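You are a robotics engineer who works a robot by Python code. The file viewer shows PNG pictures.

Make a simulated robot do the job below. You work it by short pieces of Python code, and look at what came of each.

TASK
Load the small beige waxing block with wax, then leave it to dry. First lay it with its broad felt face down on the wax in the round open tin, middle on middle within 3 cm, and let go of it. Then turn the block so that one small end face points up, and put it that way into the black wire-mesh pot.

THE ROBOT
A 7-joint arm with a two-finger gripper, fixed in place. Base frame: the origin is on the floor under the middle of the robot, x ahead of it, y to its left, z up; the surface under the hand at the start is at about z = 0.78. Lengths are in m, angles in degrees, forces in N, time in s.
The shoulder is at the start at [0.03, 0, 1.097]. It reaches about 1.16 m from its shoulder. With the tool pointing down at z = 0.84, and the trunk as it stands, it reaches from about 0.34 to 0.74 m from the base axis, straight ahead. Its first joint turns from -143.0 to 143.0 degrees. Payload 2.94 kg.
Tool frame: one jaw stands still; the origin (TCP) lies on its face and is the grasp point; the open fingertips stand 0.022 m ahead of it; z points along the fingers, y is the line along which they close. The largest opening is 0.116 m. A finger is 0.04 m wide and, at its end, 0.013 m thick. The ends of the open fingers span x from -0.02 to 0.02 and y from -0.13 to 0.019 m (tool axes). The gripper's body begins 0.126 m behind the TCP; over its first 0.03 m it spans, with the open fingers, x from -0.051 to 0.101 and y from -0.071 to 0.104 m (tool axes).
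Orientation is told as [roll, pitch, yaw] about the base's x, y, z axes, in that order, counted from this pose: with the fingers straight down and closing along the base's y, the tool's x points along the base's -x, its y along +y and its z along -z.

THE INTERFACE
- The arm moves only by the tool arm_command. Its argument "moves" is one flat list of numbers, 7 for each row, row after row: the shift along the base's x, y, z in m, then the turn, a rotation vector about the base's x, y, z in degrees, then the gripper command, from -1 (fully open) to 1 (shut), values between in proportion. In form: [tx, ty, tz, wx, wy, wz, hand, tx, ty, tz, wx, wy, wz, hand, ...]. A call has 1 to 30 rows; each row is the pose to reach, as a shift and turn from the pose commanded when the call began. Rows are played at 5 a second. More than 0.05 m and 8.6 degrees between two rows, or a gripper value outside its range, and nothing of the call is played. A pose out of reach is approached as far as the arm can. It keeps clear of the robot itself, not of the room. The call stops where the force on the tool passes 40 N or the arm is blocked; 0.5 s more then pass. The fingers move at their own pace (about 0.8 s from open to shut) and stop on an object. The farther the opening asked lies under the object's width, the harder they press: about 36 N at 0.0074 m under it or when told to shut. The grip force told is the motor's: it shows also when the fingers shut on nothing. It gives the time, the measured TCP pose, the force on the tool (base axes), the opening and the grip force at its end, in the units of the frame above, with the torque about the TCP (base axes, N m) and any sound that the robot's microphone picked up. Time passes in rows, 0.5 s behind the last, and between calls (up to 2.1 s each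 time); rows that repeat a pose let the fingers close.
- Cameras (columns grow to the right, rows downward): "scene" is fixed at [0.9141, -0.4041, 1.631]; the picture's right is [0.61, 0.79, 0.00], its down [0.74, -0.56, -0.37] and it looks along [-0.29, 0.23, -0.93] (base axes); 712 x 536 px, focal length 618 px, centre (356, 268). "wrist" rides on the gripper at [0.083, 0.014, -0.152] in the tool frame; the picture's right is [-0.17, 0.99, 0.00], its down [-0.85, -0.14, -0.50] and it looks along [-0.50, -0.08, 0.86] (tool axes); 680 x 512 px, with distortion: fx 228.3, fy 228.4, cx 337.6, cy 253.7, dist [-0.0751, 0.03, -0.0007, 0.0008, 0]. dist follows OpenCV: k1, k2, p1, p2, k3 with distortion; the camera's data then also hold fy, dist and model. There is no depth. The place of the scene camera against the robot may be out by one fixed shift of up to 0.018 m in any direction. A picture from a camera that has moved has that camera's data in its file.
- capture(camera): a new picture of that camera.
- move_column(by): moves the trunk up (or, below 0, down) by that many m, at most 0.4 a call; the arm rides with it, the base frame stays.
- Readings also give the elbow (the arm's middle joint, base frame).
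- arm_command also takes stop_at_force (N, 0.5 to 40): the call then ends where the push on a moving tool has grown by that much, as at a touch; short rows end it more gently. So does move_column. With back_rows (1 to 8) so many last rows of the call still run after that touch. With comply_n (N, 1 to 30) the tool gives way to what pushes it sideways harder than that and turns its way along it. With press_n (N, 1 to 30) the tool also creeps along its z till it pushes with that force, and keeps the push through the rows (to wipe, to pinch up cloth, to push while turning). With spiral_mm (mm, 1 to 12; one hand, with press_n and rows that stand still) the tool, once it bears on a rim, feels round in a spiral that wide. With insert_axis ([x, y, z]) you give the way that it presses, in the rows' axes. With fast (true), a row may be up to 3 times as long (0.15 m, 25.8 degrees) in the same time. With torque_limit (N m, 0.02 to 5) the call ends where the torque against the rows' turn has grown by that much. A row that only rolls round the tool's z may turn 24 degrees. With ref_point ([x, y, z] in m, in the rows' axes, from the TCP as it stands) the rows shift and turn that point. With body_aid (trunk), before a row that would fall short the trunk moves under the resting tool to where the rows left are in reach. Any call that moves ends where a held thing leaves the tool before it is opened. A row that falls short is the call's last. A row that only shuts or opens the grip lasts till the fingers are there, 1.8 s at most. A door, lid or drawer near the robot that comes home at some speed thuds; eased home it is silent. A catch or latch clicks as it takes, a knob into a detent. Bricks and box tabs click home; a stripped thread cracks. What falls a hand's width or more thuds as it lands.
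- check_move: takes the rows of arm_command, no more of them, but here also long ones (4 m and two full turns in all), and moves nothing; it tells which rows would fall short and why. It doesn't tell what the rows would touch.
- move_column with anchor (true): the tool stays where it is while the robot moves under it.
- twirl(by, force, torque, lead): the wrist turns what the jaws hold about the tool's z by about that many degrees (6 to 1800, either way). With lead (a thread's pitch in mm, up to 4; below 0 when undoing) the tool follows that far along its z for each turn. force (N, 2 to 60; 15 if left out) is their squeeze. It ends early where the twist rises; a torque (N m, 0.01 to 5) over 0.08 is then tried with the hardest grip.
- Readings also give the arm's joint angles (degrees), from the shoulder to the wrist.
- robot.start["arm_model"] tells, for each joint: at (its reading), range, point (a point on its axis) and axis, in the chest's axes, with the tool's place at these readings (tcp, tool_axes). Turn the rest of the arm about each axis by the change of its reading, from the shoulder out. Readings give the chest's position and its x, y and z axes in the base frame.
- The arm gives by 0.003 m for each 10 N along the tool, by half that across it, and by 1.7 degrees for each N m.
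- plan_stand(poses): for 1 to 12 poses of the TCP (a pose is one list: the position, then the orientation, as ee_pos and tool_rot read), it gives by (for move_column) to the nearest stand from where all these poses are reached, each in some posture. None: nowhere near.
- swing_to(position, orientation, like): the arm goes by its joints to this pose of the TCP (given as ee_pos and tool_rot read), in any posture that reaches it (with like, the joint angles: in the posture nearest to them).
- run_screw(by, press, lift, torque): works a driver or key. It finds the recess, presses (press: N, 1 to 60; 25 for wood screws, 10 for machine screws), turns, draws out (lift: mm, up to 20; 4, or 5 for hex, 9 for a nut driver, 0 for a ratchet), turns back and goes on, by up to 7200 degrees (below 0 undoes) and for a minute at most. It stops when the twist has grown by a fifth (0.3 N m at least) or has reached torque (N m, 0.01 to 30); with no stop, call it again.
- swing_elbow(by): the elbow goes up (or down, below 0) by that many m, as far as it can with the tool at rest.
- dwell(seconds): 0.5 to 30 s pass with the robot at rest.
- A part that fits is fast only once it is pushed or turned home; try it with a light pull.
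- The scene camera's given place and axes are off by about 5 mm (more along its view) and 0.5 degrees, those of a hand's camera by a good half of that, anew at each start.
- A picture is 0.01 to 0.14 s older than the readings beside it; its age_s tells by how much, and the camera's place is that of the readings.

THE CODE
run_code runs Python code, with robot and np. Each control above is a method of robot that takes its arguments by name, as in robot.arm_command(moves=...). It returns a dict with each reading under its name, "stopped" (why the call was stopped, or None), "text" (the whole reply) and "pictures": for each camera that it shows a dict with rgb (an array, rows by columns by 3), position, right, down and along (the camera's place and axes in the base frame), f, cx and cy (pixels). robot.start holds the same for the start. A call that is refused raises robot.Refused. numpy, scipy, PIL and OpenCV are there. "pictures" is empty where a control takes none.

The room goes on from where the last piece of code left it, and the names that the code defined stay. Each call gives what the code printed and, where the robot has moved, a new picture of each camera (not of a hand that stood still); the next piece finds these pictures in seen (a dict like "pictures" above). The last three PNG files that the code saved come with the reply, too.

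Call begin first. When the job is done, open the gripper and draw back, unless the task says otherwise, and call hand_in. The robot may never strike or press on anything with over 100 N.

Request:
begin()

```text
The code runs in /workdir/runs/start0.
time_s: 0.0
ee_pos: [0.5632, -0.3271, 1.076]
tool_rot: [0.0, 0.1, 0.1]
ft_force: [0.1, 0.9, 0.0]
ft_torque: [0.0, -0.02, -0.01]
gripper_width: 0.1158
gripper_force: 0.0
joint angles: [24.1, 17.1, 5.6, 12.7, -7.1, 25.8, -31.3]
elbow: [0.3813, -0.2183, 1.4726]
trunk travel left (down, up): [-0.275, 0.215]
chest position: [0.0008, -0.0015, 1.1803]
chest axes: [[1.0, 0.0, -0.0019], [0.0, 1.0, 0.0013], [0.0019, -0.0013, 1.0]]
at 0 s; pictures: scene, wrist
```

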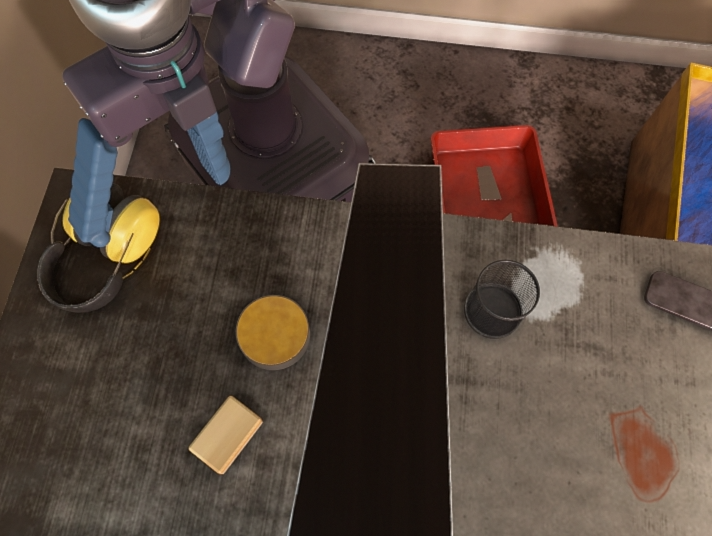

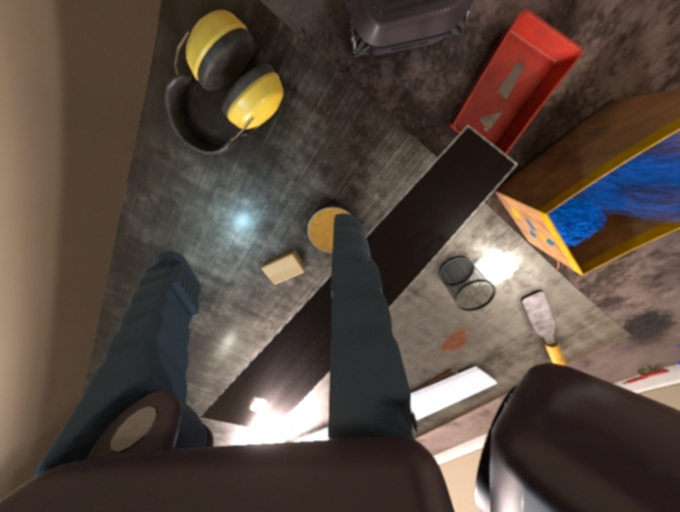

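```python
import cv2, json
from PIL import Image
s=robot.start
for k,v in s.items():
    if k!='pictures': print(k,v)
for c,p in s['pictures'].items():
    print(c,{k:v for k,v in p.items() if k!='rgb'})
def crop(p,box,sc,name):
    im=Image.fromarray(p['rgb']).crop(box); im=im.resize((im.width*sc,im.height*sc),Image.BICUBIC); im.save(name)
crop(s['pictures']['scene'],(170,270,330,490),5,'a.png')
crop(s['pictures']['scene'],(430,220,600,360),6,'b.png')
crop(s['pictures']['wrist'],(190,110,560,450),3,'c.png')
```

```text
stopped None
text time_s: 0.0
ee_pos: [0.5632, -0.3271, 1.076]
tool_rot: [0.0, 0.1, 0.1]
ft_force: [0.1, 0.9, 0.0]
ft_torque: [0.0, -0.02, -0.01]
gripper_width: 0.1158
gripper_force: 0.0
joint angles: [24.1, 17.1, 5.6, 12.7, -7.1, 25.8, -31.3]
elbow: [0.3813, -0.2183, 1.4726]
trunk travel left (down, up): [-0.275, 0.215]
chest position: [0.0008, -0.0015, 1.1803]
chest axes: [[1.0, 0.0, -0.0019], [0.0, 1.0, 0.0013], [0.0019, -0.0013, 1.0]]
time_s 0.0
ee_pos [0.5632, -0.3271, 1.076]
tool_rot [0.0, 0.1, 0.1]
ft_force [0.1, 0.9, 0.0]
ft_torque [0.0, -0.02, -0.01]
gripper_width 0.1158
gripper_force 0.0
joint angles [24.1, 17.1, 5.6, 12.7, -7.1, 25.8, -31.3]
elbow [0.3813, -0.2183, 1.4726]
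trunk travel left (down, up) [-0.275, 0.215]
chest position [0.0008, -0.0015, 1.1803]
chest axes [[1.0, 0.0, -0.0019], [0.0, 1.0, 0.0013], [0.0019, -0.0013, 1.0]]
arm_model {'at': [24.08, 17.1, 5.58, 12.71, -7.11, 25.78, -31.27], 'range': [[-141.0, 141.0], [-24.0, 37.0], [-36.0, 36.0], [-17.0, 37.0], [-164.0, 164.0], [-39.0, 39.0], [-172.0, 172.0]], 'point': [[0.0279, 0.0014, -0.084], [0.0808, -0.0221, 0.1227], [0.1749, -0.0714, 0.208], [0.379, -0.2155, 0.2944], [0.4359, -0.2501, 0.2797], [0.558, -0.3242, 0.163], [0.5582, -0.3243, 0.103]], 'axis': [[0.0019, -0.0013, -1.0], [1.2241, 2.7389, -0.0012], [1.1444, -0.5122, -1.5582], [2.1518, 3.3371, 0.4836], [0.8346, -0.5069, -0.2159], [1.5573, 2.5641, 0.0], [0.0027, -0.0016, -1.0]], 'slides': [False, False, False, False, False, False, False], 'tcp': [0.5587, -0.3247, -0.1], 'tool_axes': [[-1.0, 0.0, -0.0027], [0.0, 1.0, -0.0016], [0.0027, -0.0016, -1.0]]}
scene {'position': array([ 0.9141, -0.4041,  1.631 ]), 'right': array([0.607 , 0.7947, 0.    ]), 'down': array([ 0.7379, -0.5637, -0.3712]), 'along': array([-0.295 ,  0.2253, -0.9286]), 'f': 617.5, 'cx': 356.0, 'cy': 268.0, 'age_s': 0.095}
wrist {'position': array([ 0.4799, -0.313 ,  1.2299]), 'right': array([0.1654, 0.9863, 0.0014]), 'down': array([ 0.8522, -0.1436,  0.5031]), 'along': array([ 0.4964, -0.082 , -0.8642]), 'f': 228.3, 'cx': 337.6, 'cy': 253.7, 'fy': 228.4, 'dist': array([-0.0751,  0.03  , -0.0007,  0.0008,  0.    ]), 'model': 'radial', 'age_s': 0.044}
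at 0 s; pictures: a.png, b.png, c.png
```

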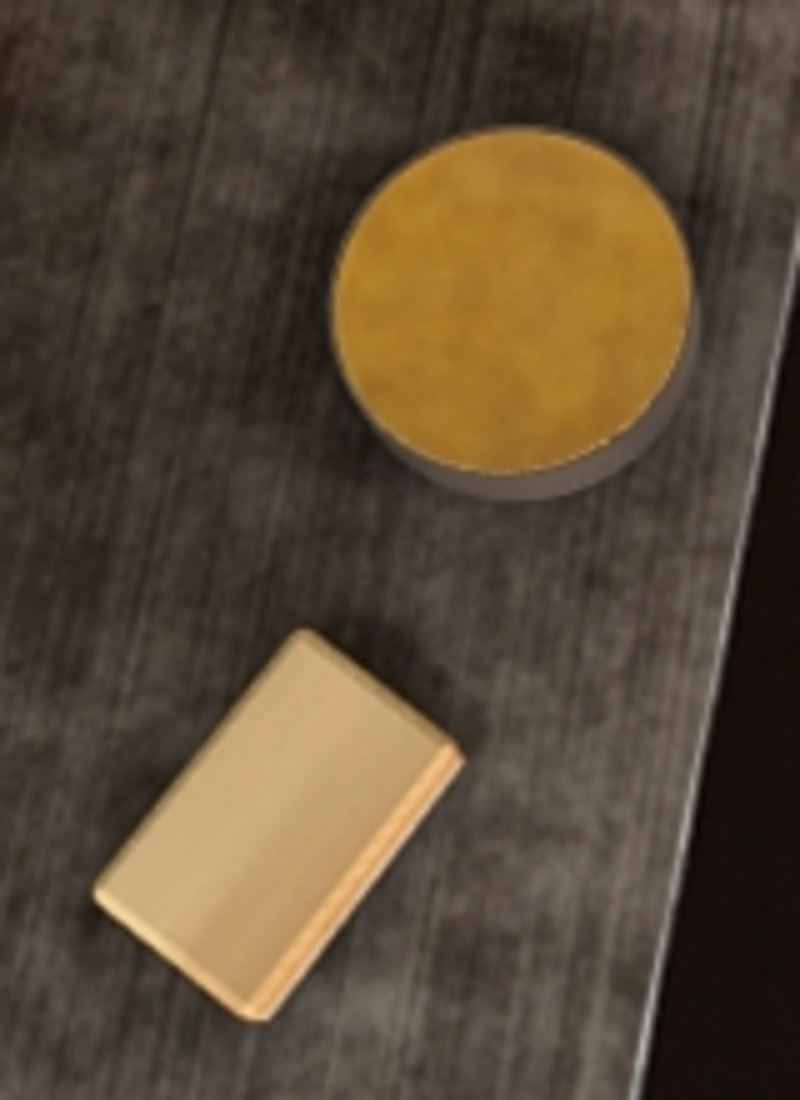

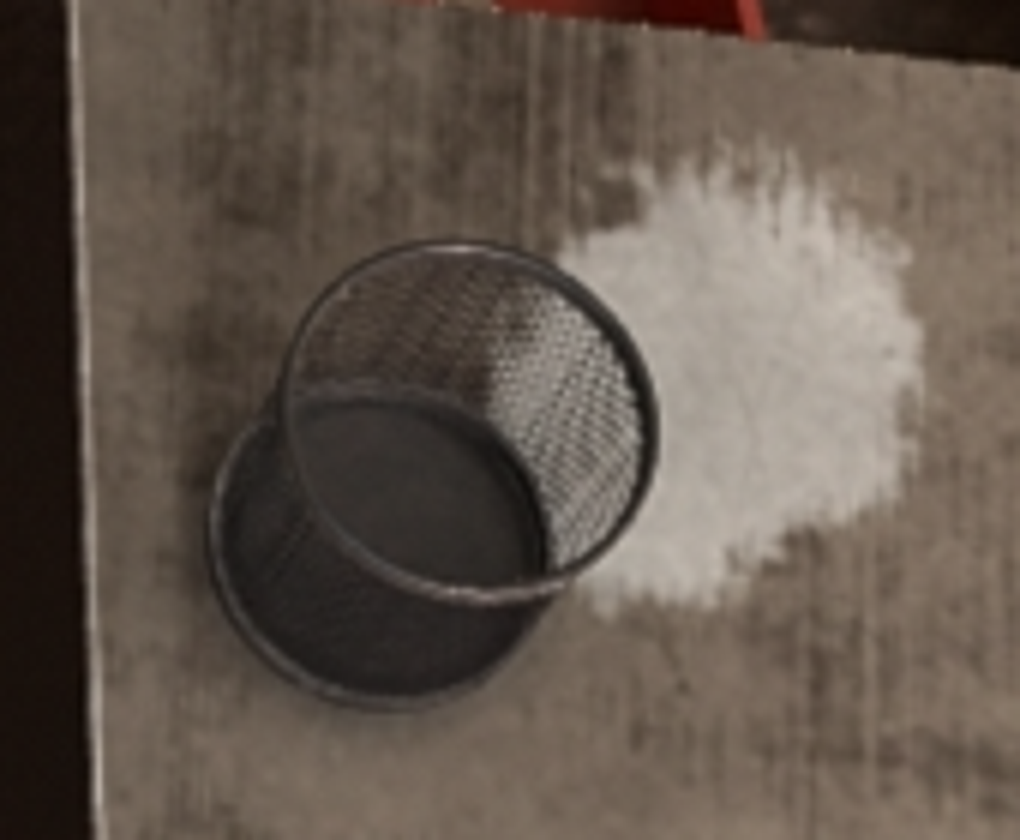

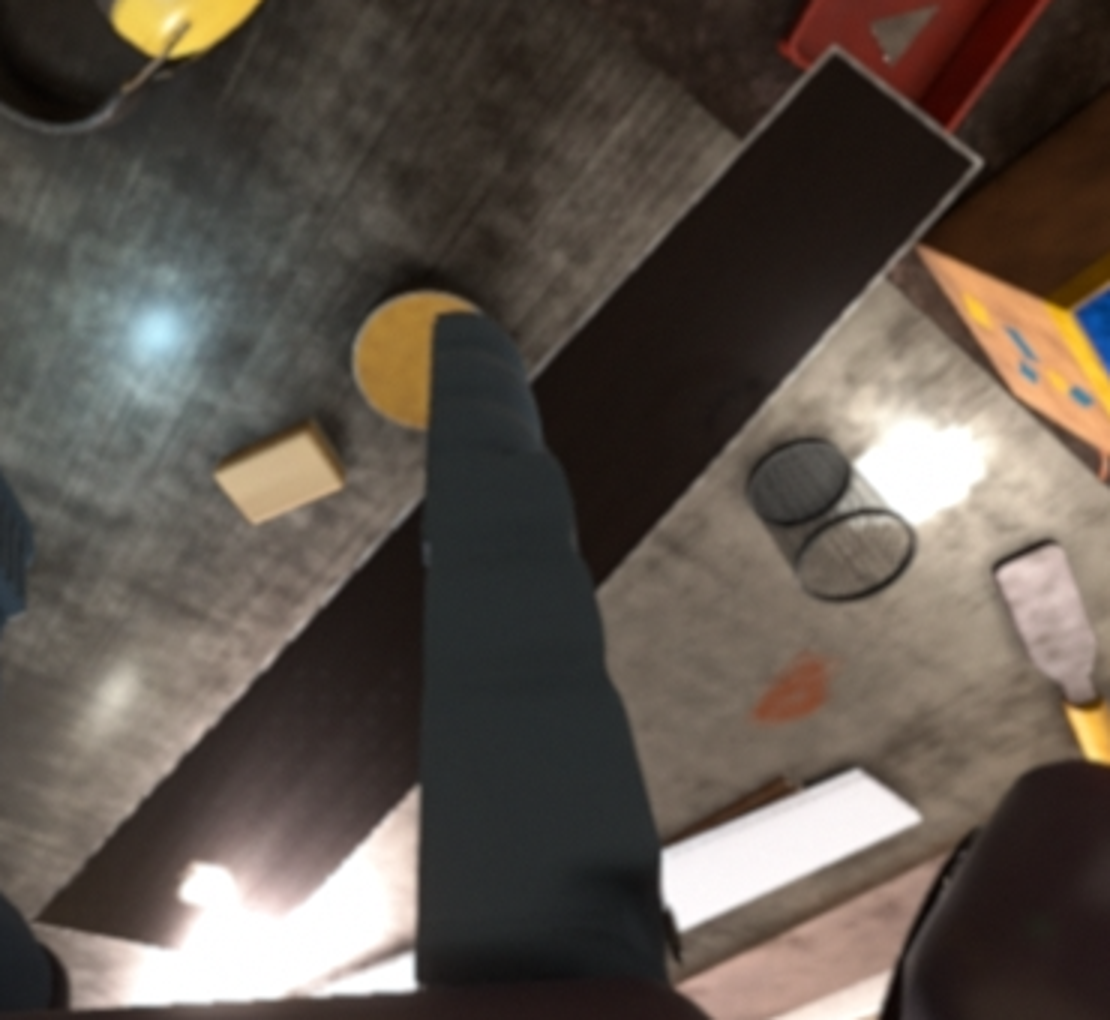

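```python
from scipy.spatial.transform import Rotation as Rot
np.set_printoptions(precision=4,suppress=True)
def ray(p,u,v):
    if 'dist' in p:
        K=np.array([[p['f'],0,p['cx']],[0,p['fy'],p['cy']],[0,0,1]])
        x,y=cv2.undistortPointsIter(np.array([[[u,v]]],float),K,np.array(p['dist']),None,None,(3,100,1e-9))[0,0]
    else: x,y=(u-p['cx'])/p['f'],(v-p['cy'])/p['f']
    d=x*np.array(p['right'])+y*np.array(p['down'])+np.array(p['along'])
    return np.array(p['position']),d/np.linalg.norm(d)
def onz(p,u,v,z):
    o,d=ray(p,u,v); return o+d*(z-o[2])/d[2]
def proj(p,X):
    X=np.atleast_2d(X)-p['position']; c=np.stack([X@p['right'],X@p['down'],X@p['along']],1)
    x,y=c[:,0]/c[:,2],c[:,1]/c[:,2]
    if 'dist' in p:
        k1,k2,p1,p2,k3=p['dist']; r=x*x+y*y; g=1+k1*r+k2*r*r+k3*r**3
        x,y=x*g+2*p1*x*y+p2*(r+2*x*x),y*g+p1*(r+2*y*y)+2*p2*x*y
    return np.stack([p['f']*x+p['cx'],p.get('fy',p['f'])*y+p['cy']],1)
def tri(*obs):
    A=np.zeros((3,3));b=np.zeros(3);rs=[ray(*o) for o in obs]
    for o,d in rs:
        M=np.eye(3)-np.outer(d,d);A+=M;b+=M@o
    X=np.linalg.solve(A,b)
    return X,[round(float(np.linalg.norm(np.cross(X-o,d))),4) for o,d in rs]
S0=s['pictures']['scene'];W0=s['pictures']['wrist']
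w=lambda x,y:(W0,190+x/3,110+y/3)
print('board c1',tri((S0,358.5,164.5),w(836,46)))
print('board c2',tri((S0,441.5,166),w(983,161)))
print('pot rim',tri((S0,430+470/6,220+422/6),w(856,555)))
print('pot base',tri((S0,430+388/6,220+548/6),w(800,482)))
print('tin',tri((S0,170+512/5,270+300/5),w(428,361)))
a=lambda x,y:(S0,170+x/5,270+y/5)
for sa,wa in [((303,630),(308,430)),((455,748),(342,482)),((255,1015),(255,523)),((97,892),(217,474))]:
    print('blk',tri(a(*sa),w(*wa)))
for uv in [(288,535),(452,535)]: print([onz(S0,*uv,z) for z in (.78,.9,1.0)])
print('far corner',[onz(*w(35,918),z) for z in (.78,.9,1.0)])
print('table edge',[onz(S0,*uv,.78) for uv in [(55,169),(350,203),(445,214),(710,244),(0,315)]])
print('earmuffs',[onz(S0,*uv,.82) for uv in [(160,215),(130,265),(80,310)]])
```

```text
board c1 (array([ 0.5162, -0.0955,  0.8027]), [0.0002, 0.0002])
board c2 (array([0.5943, 0.0071, 0.7965]), [0.001, 0.001])
pot rim (array([ 0.8202, -0.0869,  0.884 ]), [0.0007, 0.0007])
pot base (array([ 0.8207, -0.0862,  0.7965]), [0.0005, 0.0005])
tin (array([ 0.6604, -0.3527,  0.8223]), [0.0002, 0.0002])
blk (array([ 0.6999, -0.4458,  0.8177]), [0.0011, 0.0011])
blk (array([ 0.7483, -0.4324,  0.8153]), [0.0, 0.0])
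blk (array([ 0.7731, -0.508 ,  0.8169]), [0.0011, 0.0011])
blk (array([ 0.7244, -0.5226,  0.8179]), [0.0022, 0.0022])
[array([ 0.8807, -0.4869,  0.78  ]), array([ 0.8854, -0.4752,  0.9   ]), array([ 0.8893, -0.4655,  1.    ])]
[array([ 1.0066, -0.322 ,  0.78  ]), array([ 0.9936, -0.3336,  0.9   ]), array([ 0.9827, -0.3432,  1.    ])]
far corner [array([ 1.4245, -1.0529,  0.78  ]), array([ 1.1725, -0.8555,  0.9   ]), array([ 0.9626, -0.6911,  1.    ])]
table edge [array([ 0.2197, -0.4743,  0.78  ]), array([ 0.5519, -0.1392,  0.78  ]), array([ 0.6558, -0.0346,  0.78  ]), array([0.9367, 0.2501, 0.78  ]), array([ 0.3905, -0.6494,  0.78  ])]
earmuffs [array([ 0.4158, -0.3847,  0.82  ]), array([ 0.4584, -0.4591,  0.82  ]), array([ 0.4753, -0.5471,  0.82  ])]
at 0 s; pictures: none, as the robot has not moved
```

```python
R0=np.diag([-1.,1,-1])
def Rof(rpy): return Rot.from_euler('xyz',rpy,degrees=True).as_matrix()@R0
def rpyof(R): return Rot.from_matrix(R@R0.T).as_euler('xyz',degrees=True)
print(Rof(s['tool_rot']))
def Rty(yaw,tilt):  # fingers lean outward (toward heading yaw) by tilt
    return Rof([0,-tilt,yaw])
print(Rty(0,30))
for name,P in [('blk',[0.736,-0.477,0.815]),('tin',[0.66,-0.353,0.845]),('pot',[0.82,-0.087,0.87]),('pothi',[0.82,-0.087,0.98])]:
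    yaw=np.degrees(np.arctan2(P[1],P[0]))
    for t in (0,10,20,30,45,60,75,90):
        r=robot.plan_stand(poses=[list(P)+[0,-t,yaw]])
        print(name,t,r['text'].replace('\n',' | ')[:200])
```

```text
[[-1.     -0.0017 -0.0017]
 [-0.0017  1.     -0.    ]
 [ 0.0017 -0.     -1.    ]]
[[-0.866  0.     0.5  ]
 [ 0.     1.     0.   ]
 [-0.5    0.    -0.866]]
blk 0 by: None
blk 10 by: None
blk 20 by: None
blk 30 by: 0.0
blk 45 by: 0.0
blk 60 by: 0.0
blk 75 by: 0.0
blk 90 by: -0.1
tin 0 by: 0.0
tin 10 by: 0.0
tin 20 by: 0.0
tin 30 by: 0.0
tin 45 by: 0.0
tin 60 by: 0.0
tin 75 by: 0.0
tin 90 by: 0.0
pot 0 by: None
pot 10 by: None
pot 20 by: 0.0
pot 30 by: 0.0
pot 45 by: 0.0
pot 60 by: 0.0
pot 75 by: 0.0
pot 90 by: 0.0
pothi 0 by: None
pothi 10 by: None
pothi 20 by: 0.0
pothi 30 by: 0.0
pothi 45 by: 0.0
pothi 60 by: 0.0
pothi 75 by: 0.0
pothi 90 by: 0.0
at 0 s; pictures: scene, wrist
```

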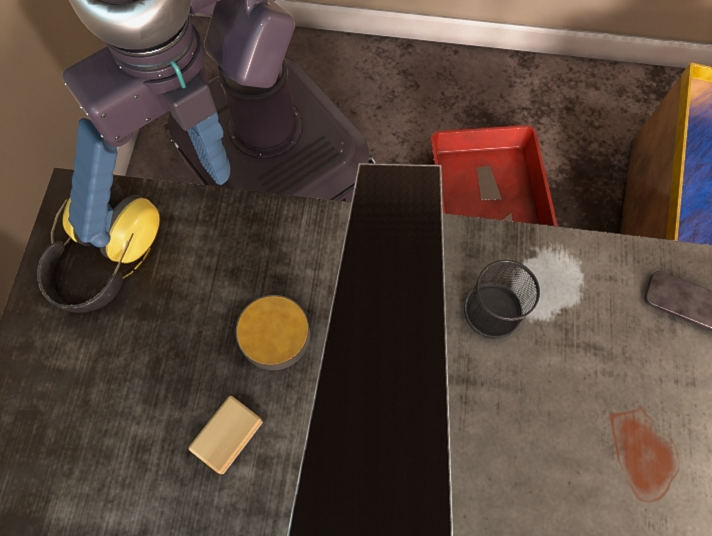

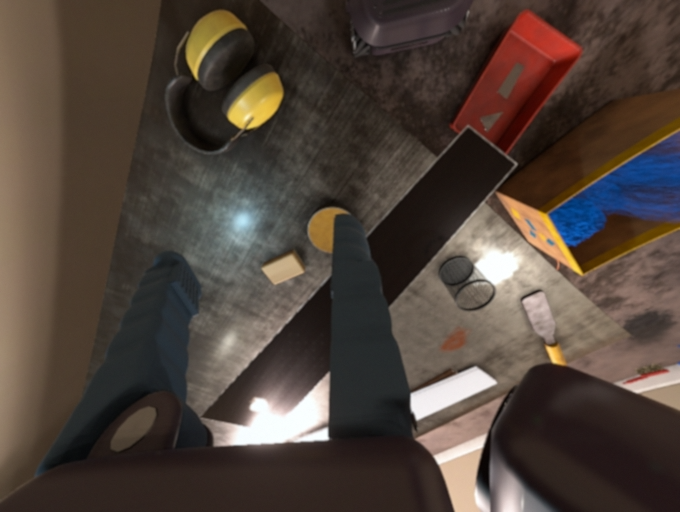

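```python
last=dict(s); hand=-1.0
def pose(): return np.array(last['ee_pos'],float),Rof(last['tool_rot'])
def mkrows(wps,h=None,step=0.03,ang=6.0,hold=0):
    p0,Ra=pose(); pc,Rc=p0,Ra; rows=[]
    h=hand if h is None else h
    for P,R in wps:
        P=np.array(P,float); R=Rc if R is None else R
        rv=Rot.from_matrix(R@Rc.T).as_rotvec()
        n=int(max(1,np.ceil(np.linalg.norm(P-pc)/step),np.ceil(np.degrees(np.linalg.norm(rv))/ang)))
        for i in range(1,n+1):
            f=i/n; Ri=Rot.from_rotvec(rv*f).as_matrix()@Rc
            rows.append(list(pc+(P-pc)*f-p0)+list(Rot.from_matrix(Ri@Ra.T).as_rotvec(degrees=True))+[h])
        pc,Rc=P,R
    rows+= [rows[-1]]*hold
    return rows
flat=lambda rows:[float(x) for r in rows for x in r]
def show(r):
    print({k:r.get(k) for k in ['stopped','ee_pos','tool_rot','ft_force','ft_torque','gripper_width','gripper_force','joint angles']})
    ex=[l for l in r['text'].split('\n') if not l.startswith(('time_s','ee_pos','tool_rot','ft_','gripper_','joint angles','elbow','chest','trunk travel'))]
    if ex: print('  ',ex)
def chk(wps,**k):
    rows=mkrows(wps,**k); r=robot.check_move(moves=flat(rows)); print(len(rows),r['text']); return r
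def go(wps,h=None,step=0.03,ang=6.0,hold=0,**k):
    global last,hand
    rows=mkrows(wps,h,step,ang,hold)
    r=robot.arm_command(moves=flat(rows),**k); last=r
    if h is not None: hand=h
    show(r); return r
def grip(h,n=3):
    global last,hand
    r=robot.arm_command(moves=flat([[0]*6+[h]]*n)); last=r; hand=h; show(r); return r
for yaw in (-72,-60):
  for t in (30,35,40,45,55):
    for P in ([0.736,-0.477,0.815],[0.72,-0.43,0.93]):
        r=robot.plan_stand(poses=[P+[0,-t,yaw]]); print(yaw,t,P,r['text'])
chk([([0.70,-0.40,0.96],Rty(-72,35))])
```

```text
-72 30 [0.736, -0.477, 0.815] by: None
-72 30 [0.72, -0.43, 0.93] by: 0.0
-72 35 [0.736, -0.477, 0.815] by: -0.1
-72 35 [0.72, -0.43, 0.93] by: 0.0
-72 40 [0.736, -0.477, 0.815] by: 0.0
-72 40 [0.72, -0.43, 0.93] by: 0.0
-72 45 [0.736, -0.477, 0.815] by: 0.0
-72 45 [0.72, -0.43, 0.93] by: 0.0
-72 55 [0.736, -0.477, 0.815] by: 0.0
-72 55 [0.72, -0.43, 0.93] by: 0.0
-60 30 [0.736, -0.477, 0.815] by: -0.1
-60 30 [0.72, -0.43, 0.93] by: 0.0
-60 35 [0.736, -0.477, 0.815] by: 0.0
-60 35 [0.72, -0.43, 0.93] by: 0.0
-60 40 [0.736, -0.477, 0.815] by: 0.0
-60 40 [0.72, -0.43, 0.93] by: 0.0
-60 45 [0.736, -0.477, 0.815] by: 0.0
-60 45 [0.72, -0.43, 0.93] by: 0.0
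-60 55 [0.736, -0.477, 0.815] by: 0.0
-60 55 [0.72, -0.43, 0.93] by: 0.0
14 every row is in reach
at 0 s; pictures: scene, wrist
```

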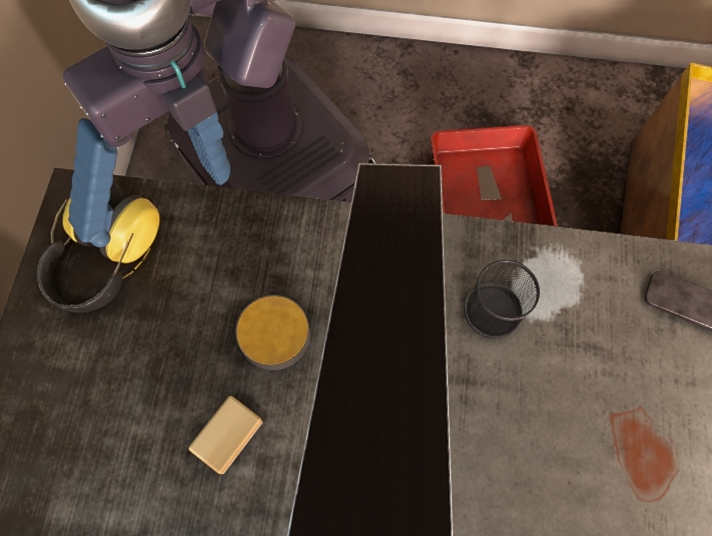

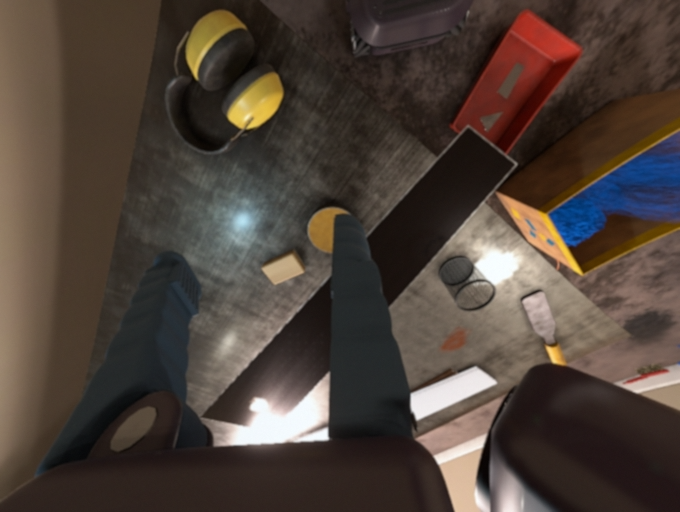

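```python
Rz=lambda a:Rot.from_euler('z',a,degrees=True).as_matrix()
def Rf(yaw,tilt): return Rty(yaw,tilt)@Rz(180)
print(rpyof(Rf(-72,42)))
chk([([0.60,-0.33,1.05],Rty(54,0)),([0.62,-0.34,1.03],Rf(-72,10)),([0.68,-0.42,0.95],Rf(-72,42)),([0.71,-0.48,0.81],None)],step=0.04,ang=8)
```

```text
[ -0.  42. 108.]
23 every row is in reach
at 0 s; pictures: scene, wrist
```

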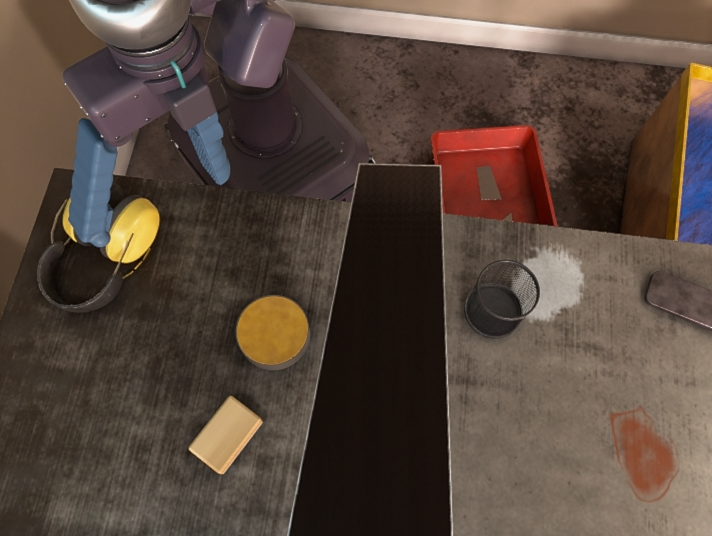

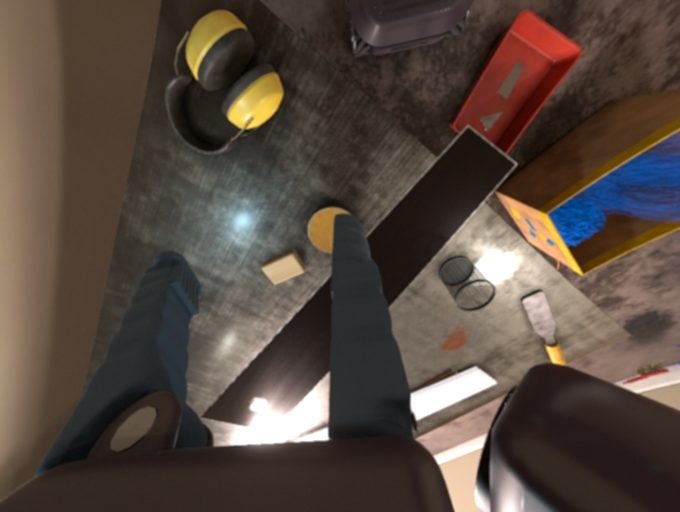

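```python
r=go([([0.66,-0.39,1.0],Rty(-30,15)),([0.745,-0.43,0.90],Rty(-35,28))],hold=2)
```

```text
{'stopped': None, 'ee_pos': [0.7439, -0.4298, 0.9023], 'tool_rot': [0.0, -28.1, -35.0], 'ft_force': [0.0, 0.2, 0.1], 'ft_torque': [-0.01, -0.01, -0.02], 'gripper_width': 0.1158, 'gripper_force': 0.0, 'joint angles': [19.7, 27.5, 7.5, 7.5, -3.2, 12.9, 2.1]}
   ['mean force: [0.23, -0.18, 0.0]', "joints allow a turn about the tool's z of: [180.0, -190.0]"]
at 4 s; pictures: scene, wrist
```

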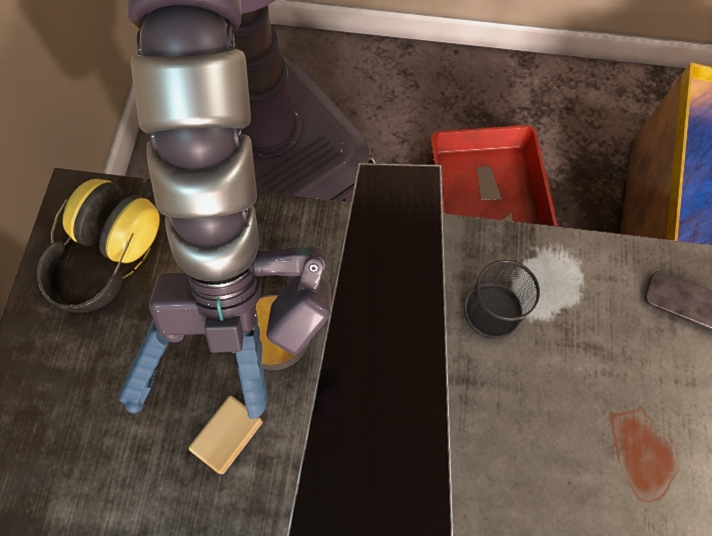

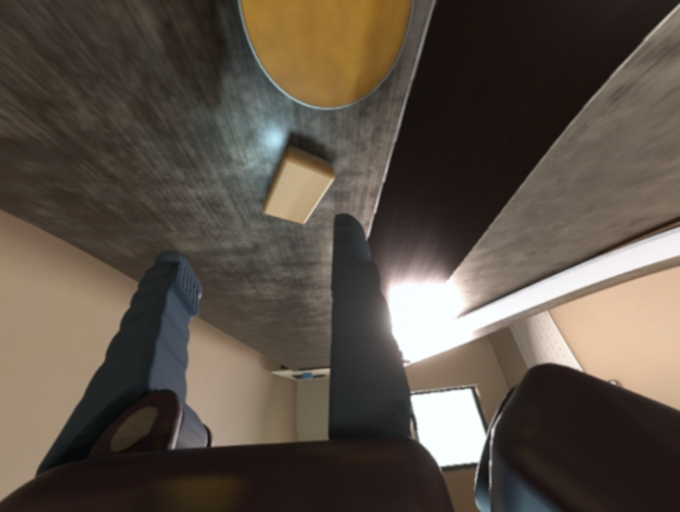

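```python
S1,W1=seen['scene'],seen['wrist']
crop(W1,(245,120,365,240),8,'a.png')
crop(S1,(100,220,350,490),4,'b.png')
print(W1['position'])
```

```text
[ 0.6334 -0.3341  0.9982]
at 4 s; pictures: a.png, b.png
```

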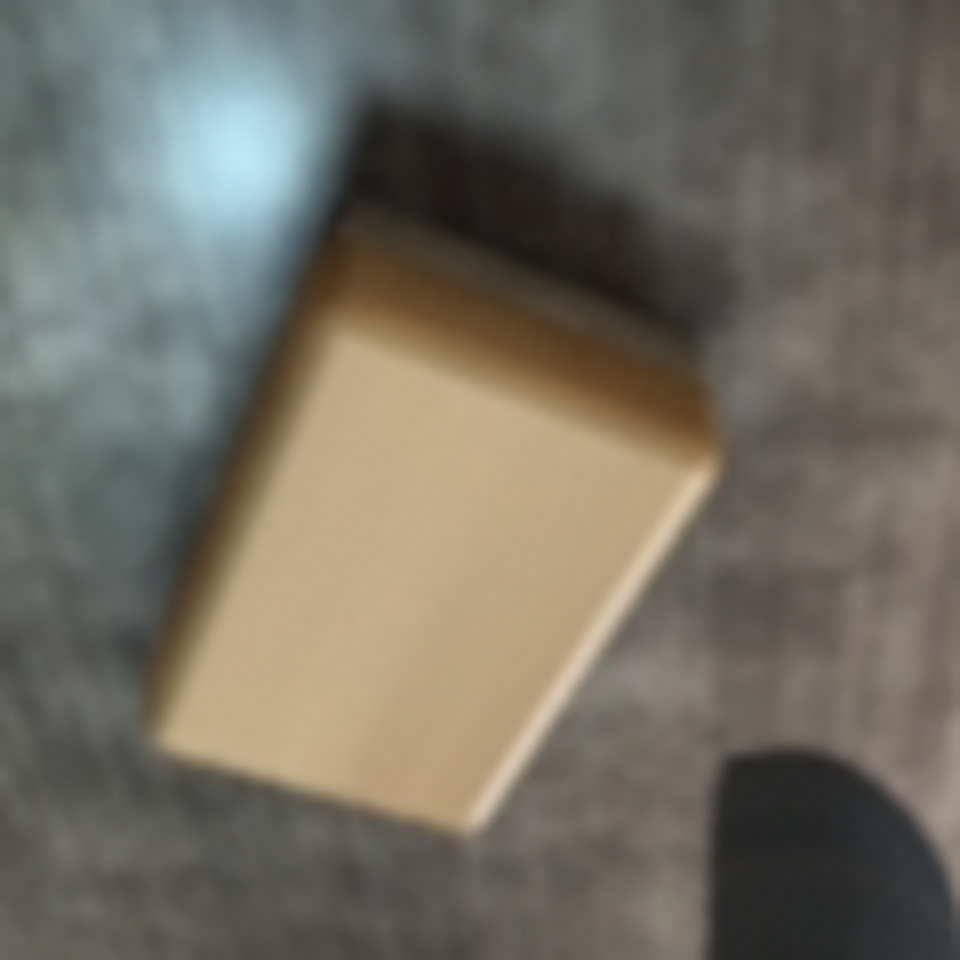

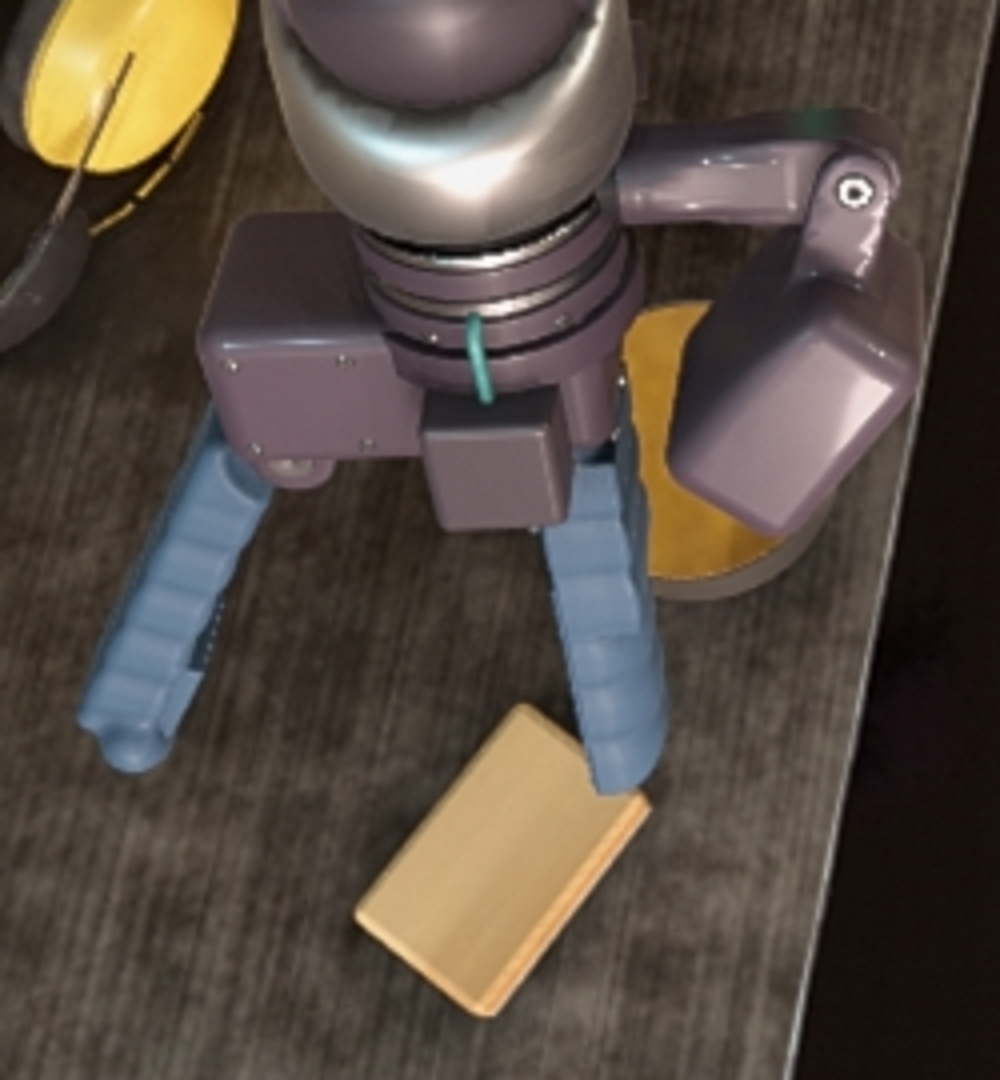

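```python
b=lambda x,y:(W1,245+x/8,120+y/8)
for sa,wa,w1 in [((303,636),(308,432),(333,325)),((447,745),(341,482),(708,470)),((247,1010),(255,523),(468,832)),((99,892),(219,474),(157,742))]:
    print('blk',tri(a(*sa),w(*wa),b(*w1)), tri(w(*wa),b(*w1)))
ims=[];ims2=[];G={}
for h in (0.1,0.55,1.0):
    grip(h,4)
    p=robot.capture(camera='scene')['pictures']['scene']; q=robot.capture(camera='wrist')['pictures']['wrist']; G[h]=(p,q)
    ims.append(cv2.resize(p['rgb'][280:430,140:290],None,fx=4,fy=4,interpolation=cv2.INTER_CUBIC))
    ims2.append(cv2.resize(q['rgb'][180:480,130:430],None,fx=2,fy=2,interpolation=cv2.INTER_CUBIC))
Image.fromarray(np.vstack([np.hstack(ims),np.hstack(ims2)])).save('a.png')
```

```text
blk (array([ 0.7021, -0.446 ,  0.8174]), [0.0021, 0.0007, 0.0016]) (array([ 0.7041, -0.4465,  0.8142]), [0.0004, 0.0004])
blk (array([ 0.7477, -0.4323,  0.8173]), [0.0015, 0.0007, 0.0021]) (array([ 0.754 , -0.4354,  0.808 ]), [0.0009, 0.0009])
blk (array([ 0.7722, -0.5076,  0.8162]), [0.003, 0.0015, 0.0021]) (array([ 0.7759, -0.5091,  0.8121]), [0.0007, 0.0007])
blk (array([ 0.7256, -0.5216,  0.8152]), [0.0038, 0.0018, 0.0022]) (array([ 0.7274, -0.521 ,  0.8135]), [0.0003, 0.0003])
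{'stopped': None, 'ee_pos': [0.7424, -0.4305, 0.9018], 'tool_rot': [0.0, -27.9, -35.1], 'ft_force': [0.5, -0.2, 0.5], 'ft_torque': [-0.01, 0.05, -0.01], 'gripper_width': 0.0521, 'gripper_force': 0.1, 'joint angles': [19.8, 27.5, 7.4, 7.5, -3.1, 13.0, 2.1]}
   ['mean force: [-0.01, -0.09, -0.2]', "joints allow a turn about the tool's z of: [180.0, -190.0]"]
{'stopped': None, 'ee_pos': [0.7425, -0.4308, 0.9017], 'tool_rot': [0.0, -27.8, -35.1], 'ft_force': [-0.5, 0.0, 0.4], 'ft_torque': [-0.04, 0.01, -0.01], 'gripper_width': 0.0259, 'gripper_force': 0.0, 'joint angles': [19.8, 27.6, 7.4, 7.4, -3.0, 13.1, 2.0]}
   ['mean force: [-0.25, -0.2, 0.23]', "joints allow a turn about the tool's z of: [180.0, -190.0]"]
{'stopped': None, 'ee_pos': [0.7424, -0.4304, 0.9013], 'tool_rot': [0.1, -28.0, -35.1], 'ft_force': [-0.1, 1.0, 0.5], 'ft_torque': [-0.05, -0.01, 0.0], 'gripper_width': 0.0001, 'gripper_force': 27.9, 'joint angles': [19.8, 27.5, 7.4, 7.6, -3.1, 12.9, 2.1]}
   ['mean force: [0.04, 0.0, -0.02]', "joints allow a turn about the tool's z of: [180.0, -190.0]"]
at 7 s; pictures: scene, wrist, a.png
```

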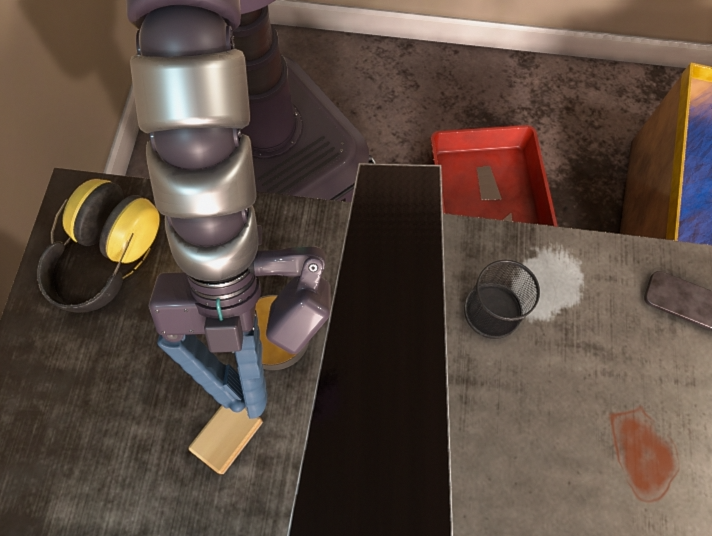

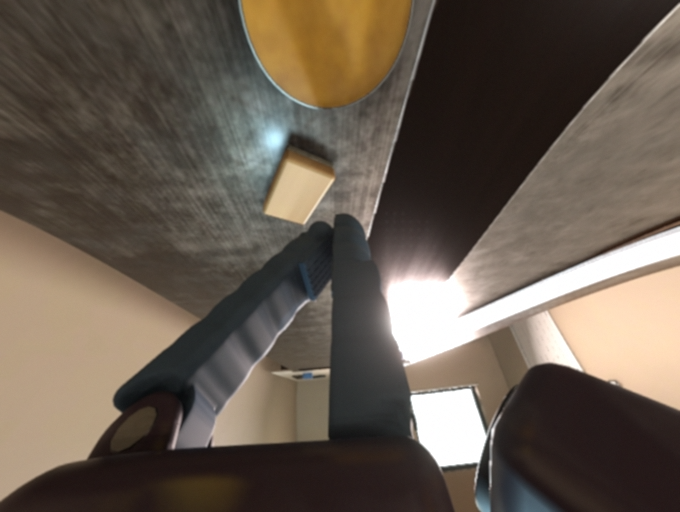

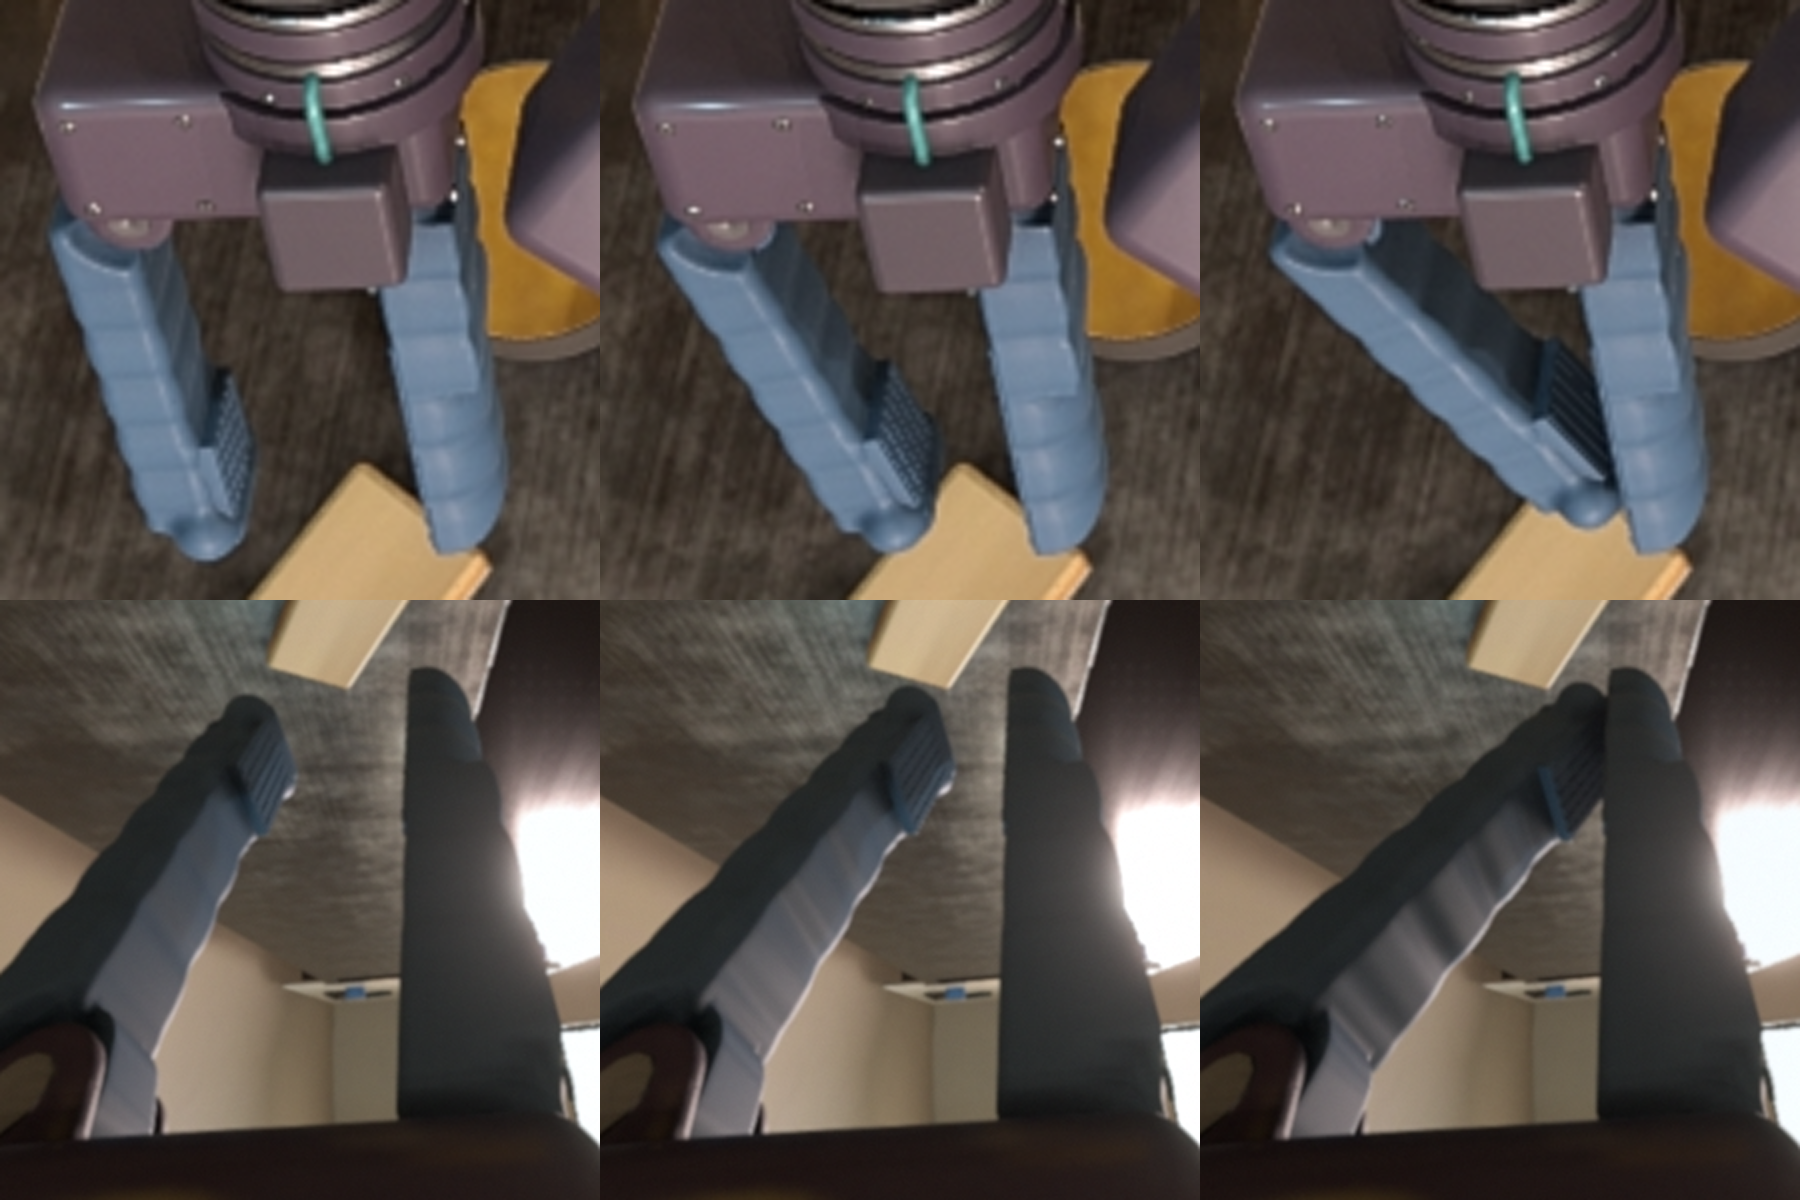

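```python
grip(-1,3)
r=go([([0.745,-0.35,0.99],Rty(-25,28)),([0.80,-0.10,0.99],Rty(-6,25)),([0.86,-0.045,0.95],Rty(-6,28))],hold=2)
```

```text
{'stopped': None, 'ee_pos': [0.7437, -0.4299, 0.9005], 'tool_rot': [0.1, -28.1, -35.2], 'ft_force': [0.7, 0.2, 0.1], 'ft_torque': [0.01, -0.02, 0.02], 'gripper_width': 0.1154, 'gripper_force': 0.0, 'joint angles': [19.8, 27.5, 7.4, 7.6, -3.0, 12.9, 2.1]}
   ['mean force: [-0.21, 0.16, -0.15]', "joints allow a turn about the tool's z of: [180.0, -190.0]"]
{'stopped': None, 'ee_pos': [0.859, -0.0431, 0.9526], 'tool_rot': [0.0, -27.6, -5.9], 'ft_force': [-0.6, 0.1, 0.2], 'ft_torque': [-0.02, 0.03, 0.01], 'gripper_width': 0.1154, 'gripper_force': 0.1, 'joint angles': [7.2, 25.4, -3.5, 8.5, -1.6, 14.0, 6.9]}
   ['mean force: [0.65, 0.23, -0.5]', "joints allow a turn about the tool's z of: [180.0, -190.0]"]
at 13 s; pictures: scene, wrist
```

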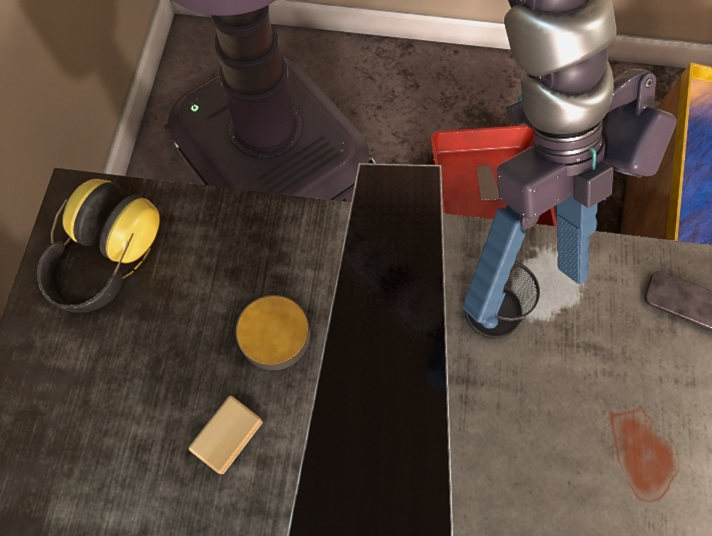

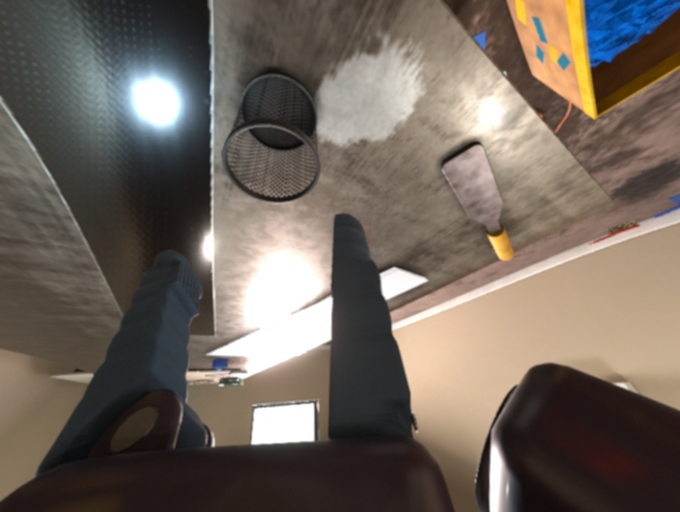

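```python
S2,W2=seen['scene'],seen['wrist']
r=go([([0.83,-0.03,0.95],Rty(-6,30)),([0.80,-0.04,0.92],Rty(-6,35))],hold=3)
W3=robot.capture(camera='wrist')['pictures']['wrist'];S3=robot.capture(camera='scene')['pictures']['scene']
r=go([([0.85,-0.05,0.96],Rty(-6,35)),([0.93,-0.07,0.96],Rty(-6,42))],hold=3)
W4=robot.capture(camera='wrist')['pictures']['wrist'];S4=robot.capture(camera='scene')['pictures']['scene']
def circ(c,r,n=60):
    t=np.linspace(0,2*np.pi,n); return np.stack([c[0]+r*np.cos(t),c[1]+r*np.sin(t),c[2]+0*t],1)
def overlay(p,curves,half,sc,ctr=None,gain=1.0):
    if ctr is None: ctr=proj(p,np.vstack(curves)).mean(0)
    x0,y0=int(ctr[0]-half),int(ctr[1]-half)
    im=np.array(Image.fromarray(p['rgb']).crop((x0,y0,x0+2*half,y0+2*half)).resize((2*half*sc,2*half*sc),Image.BICUBIC))
    if gain!=1: im=(255*(im/255.)**(1/gain)).astype(np.uint8)
    for c in curves:
        for u,v in proj(p,c): cv2.circle(im,(int((u-x0+OFF)*sc),int((v-y0+OFF)*sc)),1,(0,255,0),-1)
    return im,(x0,y0)
OFF=0.0
cs=[circ([0.820,-0.087,0.884],0.04),circ([0.82,-0.087,0.794],0.04)]
o=[overlay(p,cs,80,5,gain=1.4) for p in (W2,W3,W4,S0)]; print([x[1] for x in o])
Image.fromarray(np.vstack([np.hstack([o[0][0],o[1][0]]),np.hstack([o[2][0],o[3][0]])])).save('a.png')
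```

```text
{'stopped': None, 'ee_pos': [0.8004, -0.0406, 0.92], 'tool_rot': [-0.2, -35.5, -6.0], 'ft_force': [-0.1, 0.2, -0.3], 'ft_torque': [0.0, -0.04, -0.02], 'gripper_width': 0.1154, 'gripper_force': 0.1, 'joint angles': [9.8, 21.4, -7.3, 18.6, -5.0, 1.9, 16.2]}
   ['mean force: [-0.11, 0.17, -0.1]', "joints allow a turn about the tool's z of: [160.0, -200.0]"]
{'stopped': None, 'ee_pos': [0.9307, -0.0713, 0.9607], 'tool_rot': [0.3, -41.8, -6.2], 'ft_force': [-0.1, -0.1, -0.6], 'ft_torque': [-0.01, 0.01, -0.02], 'gripper_width': 0.1154, 'gripper_force': 0.1, 'joint angles': [8.0, 27.6, -2.8, 7.1, -3.7, 9.0, 6.6]}
   ['mean force: [0.73, -0.48, -0.3]', "joints allow a turn about the tool's z of: [180.0, -190.0]"]
[(191, 56), (210, 115), (121, -175), (420, 221)]
at 16 s; pictures: scene, wrist, a.png
```

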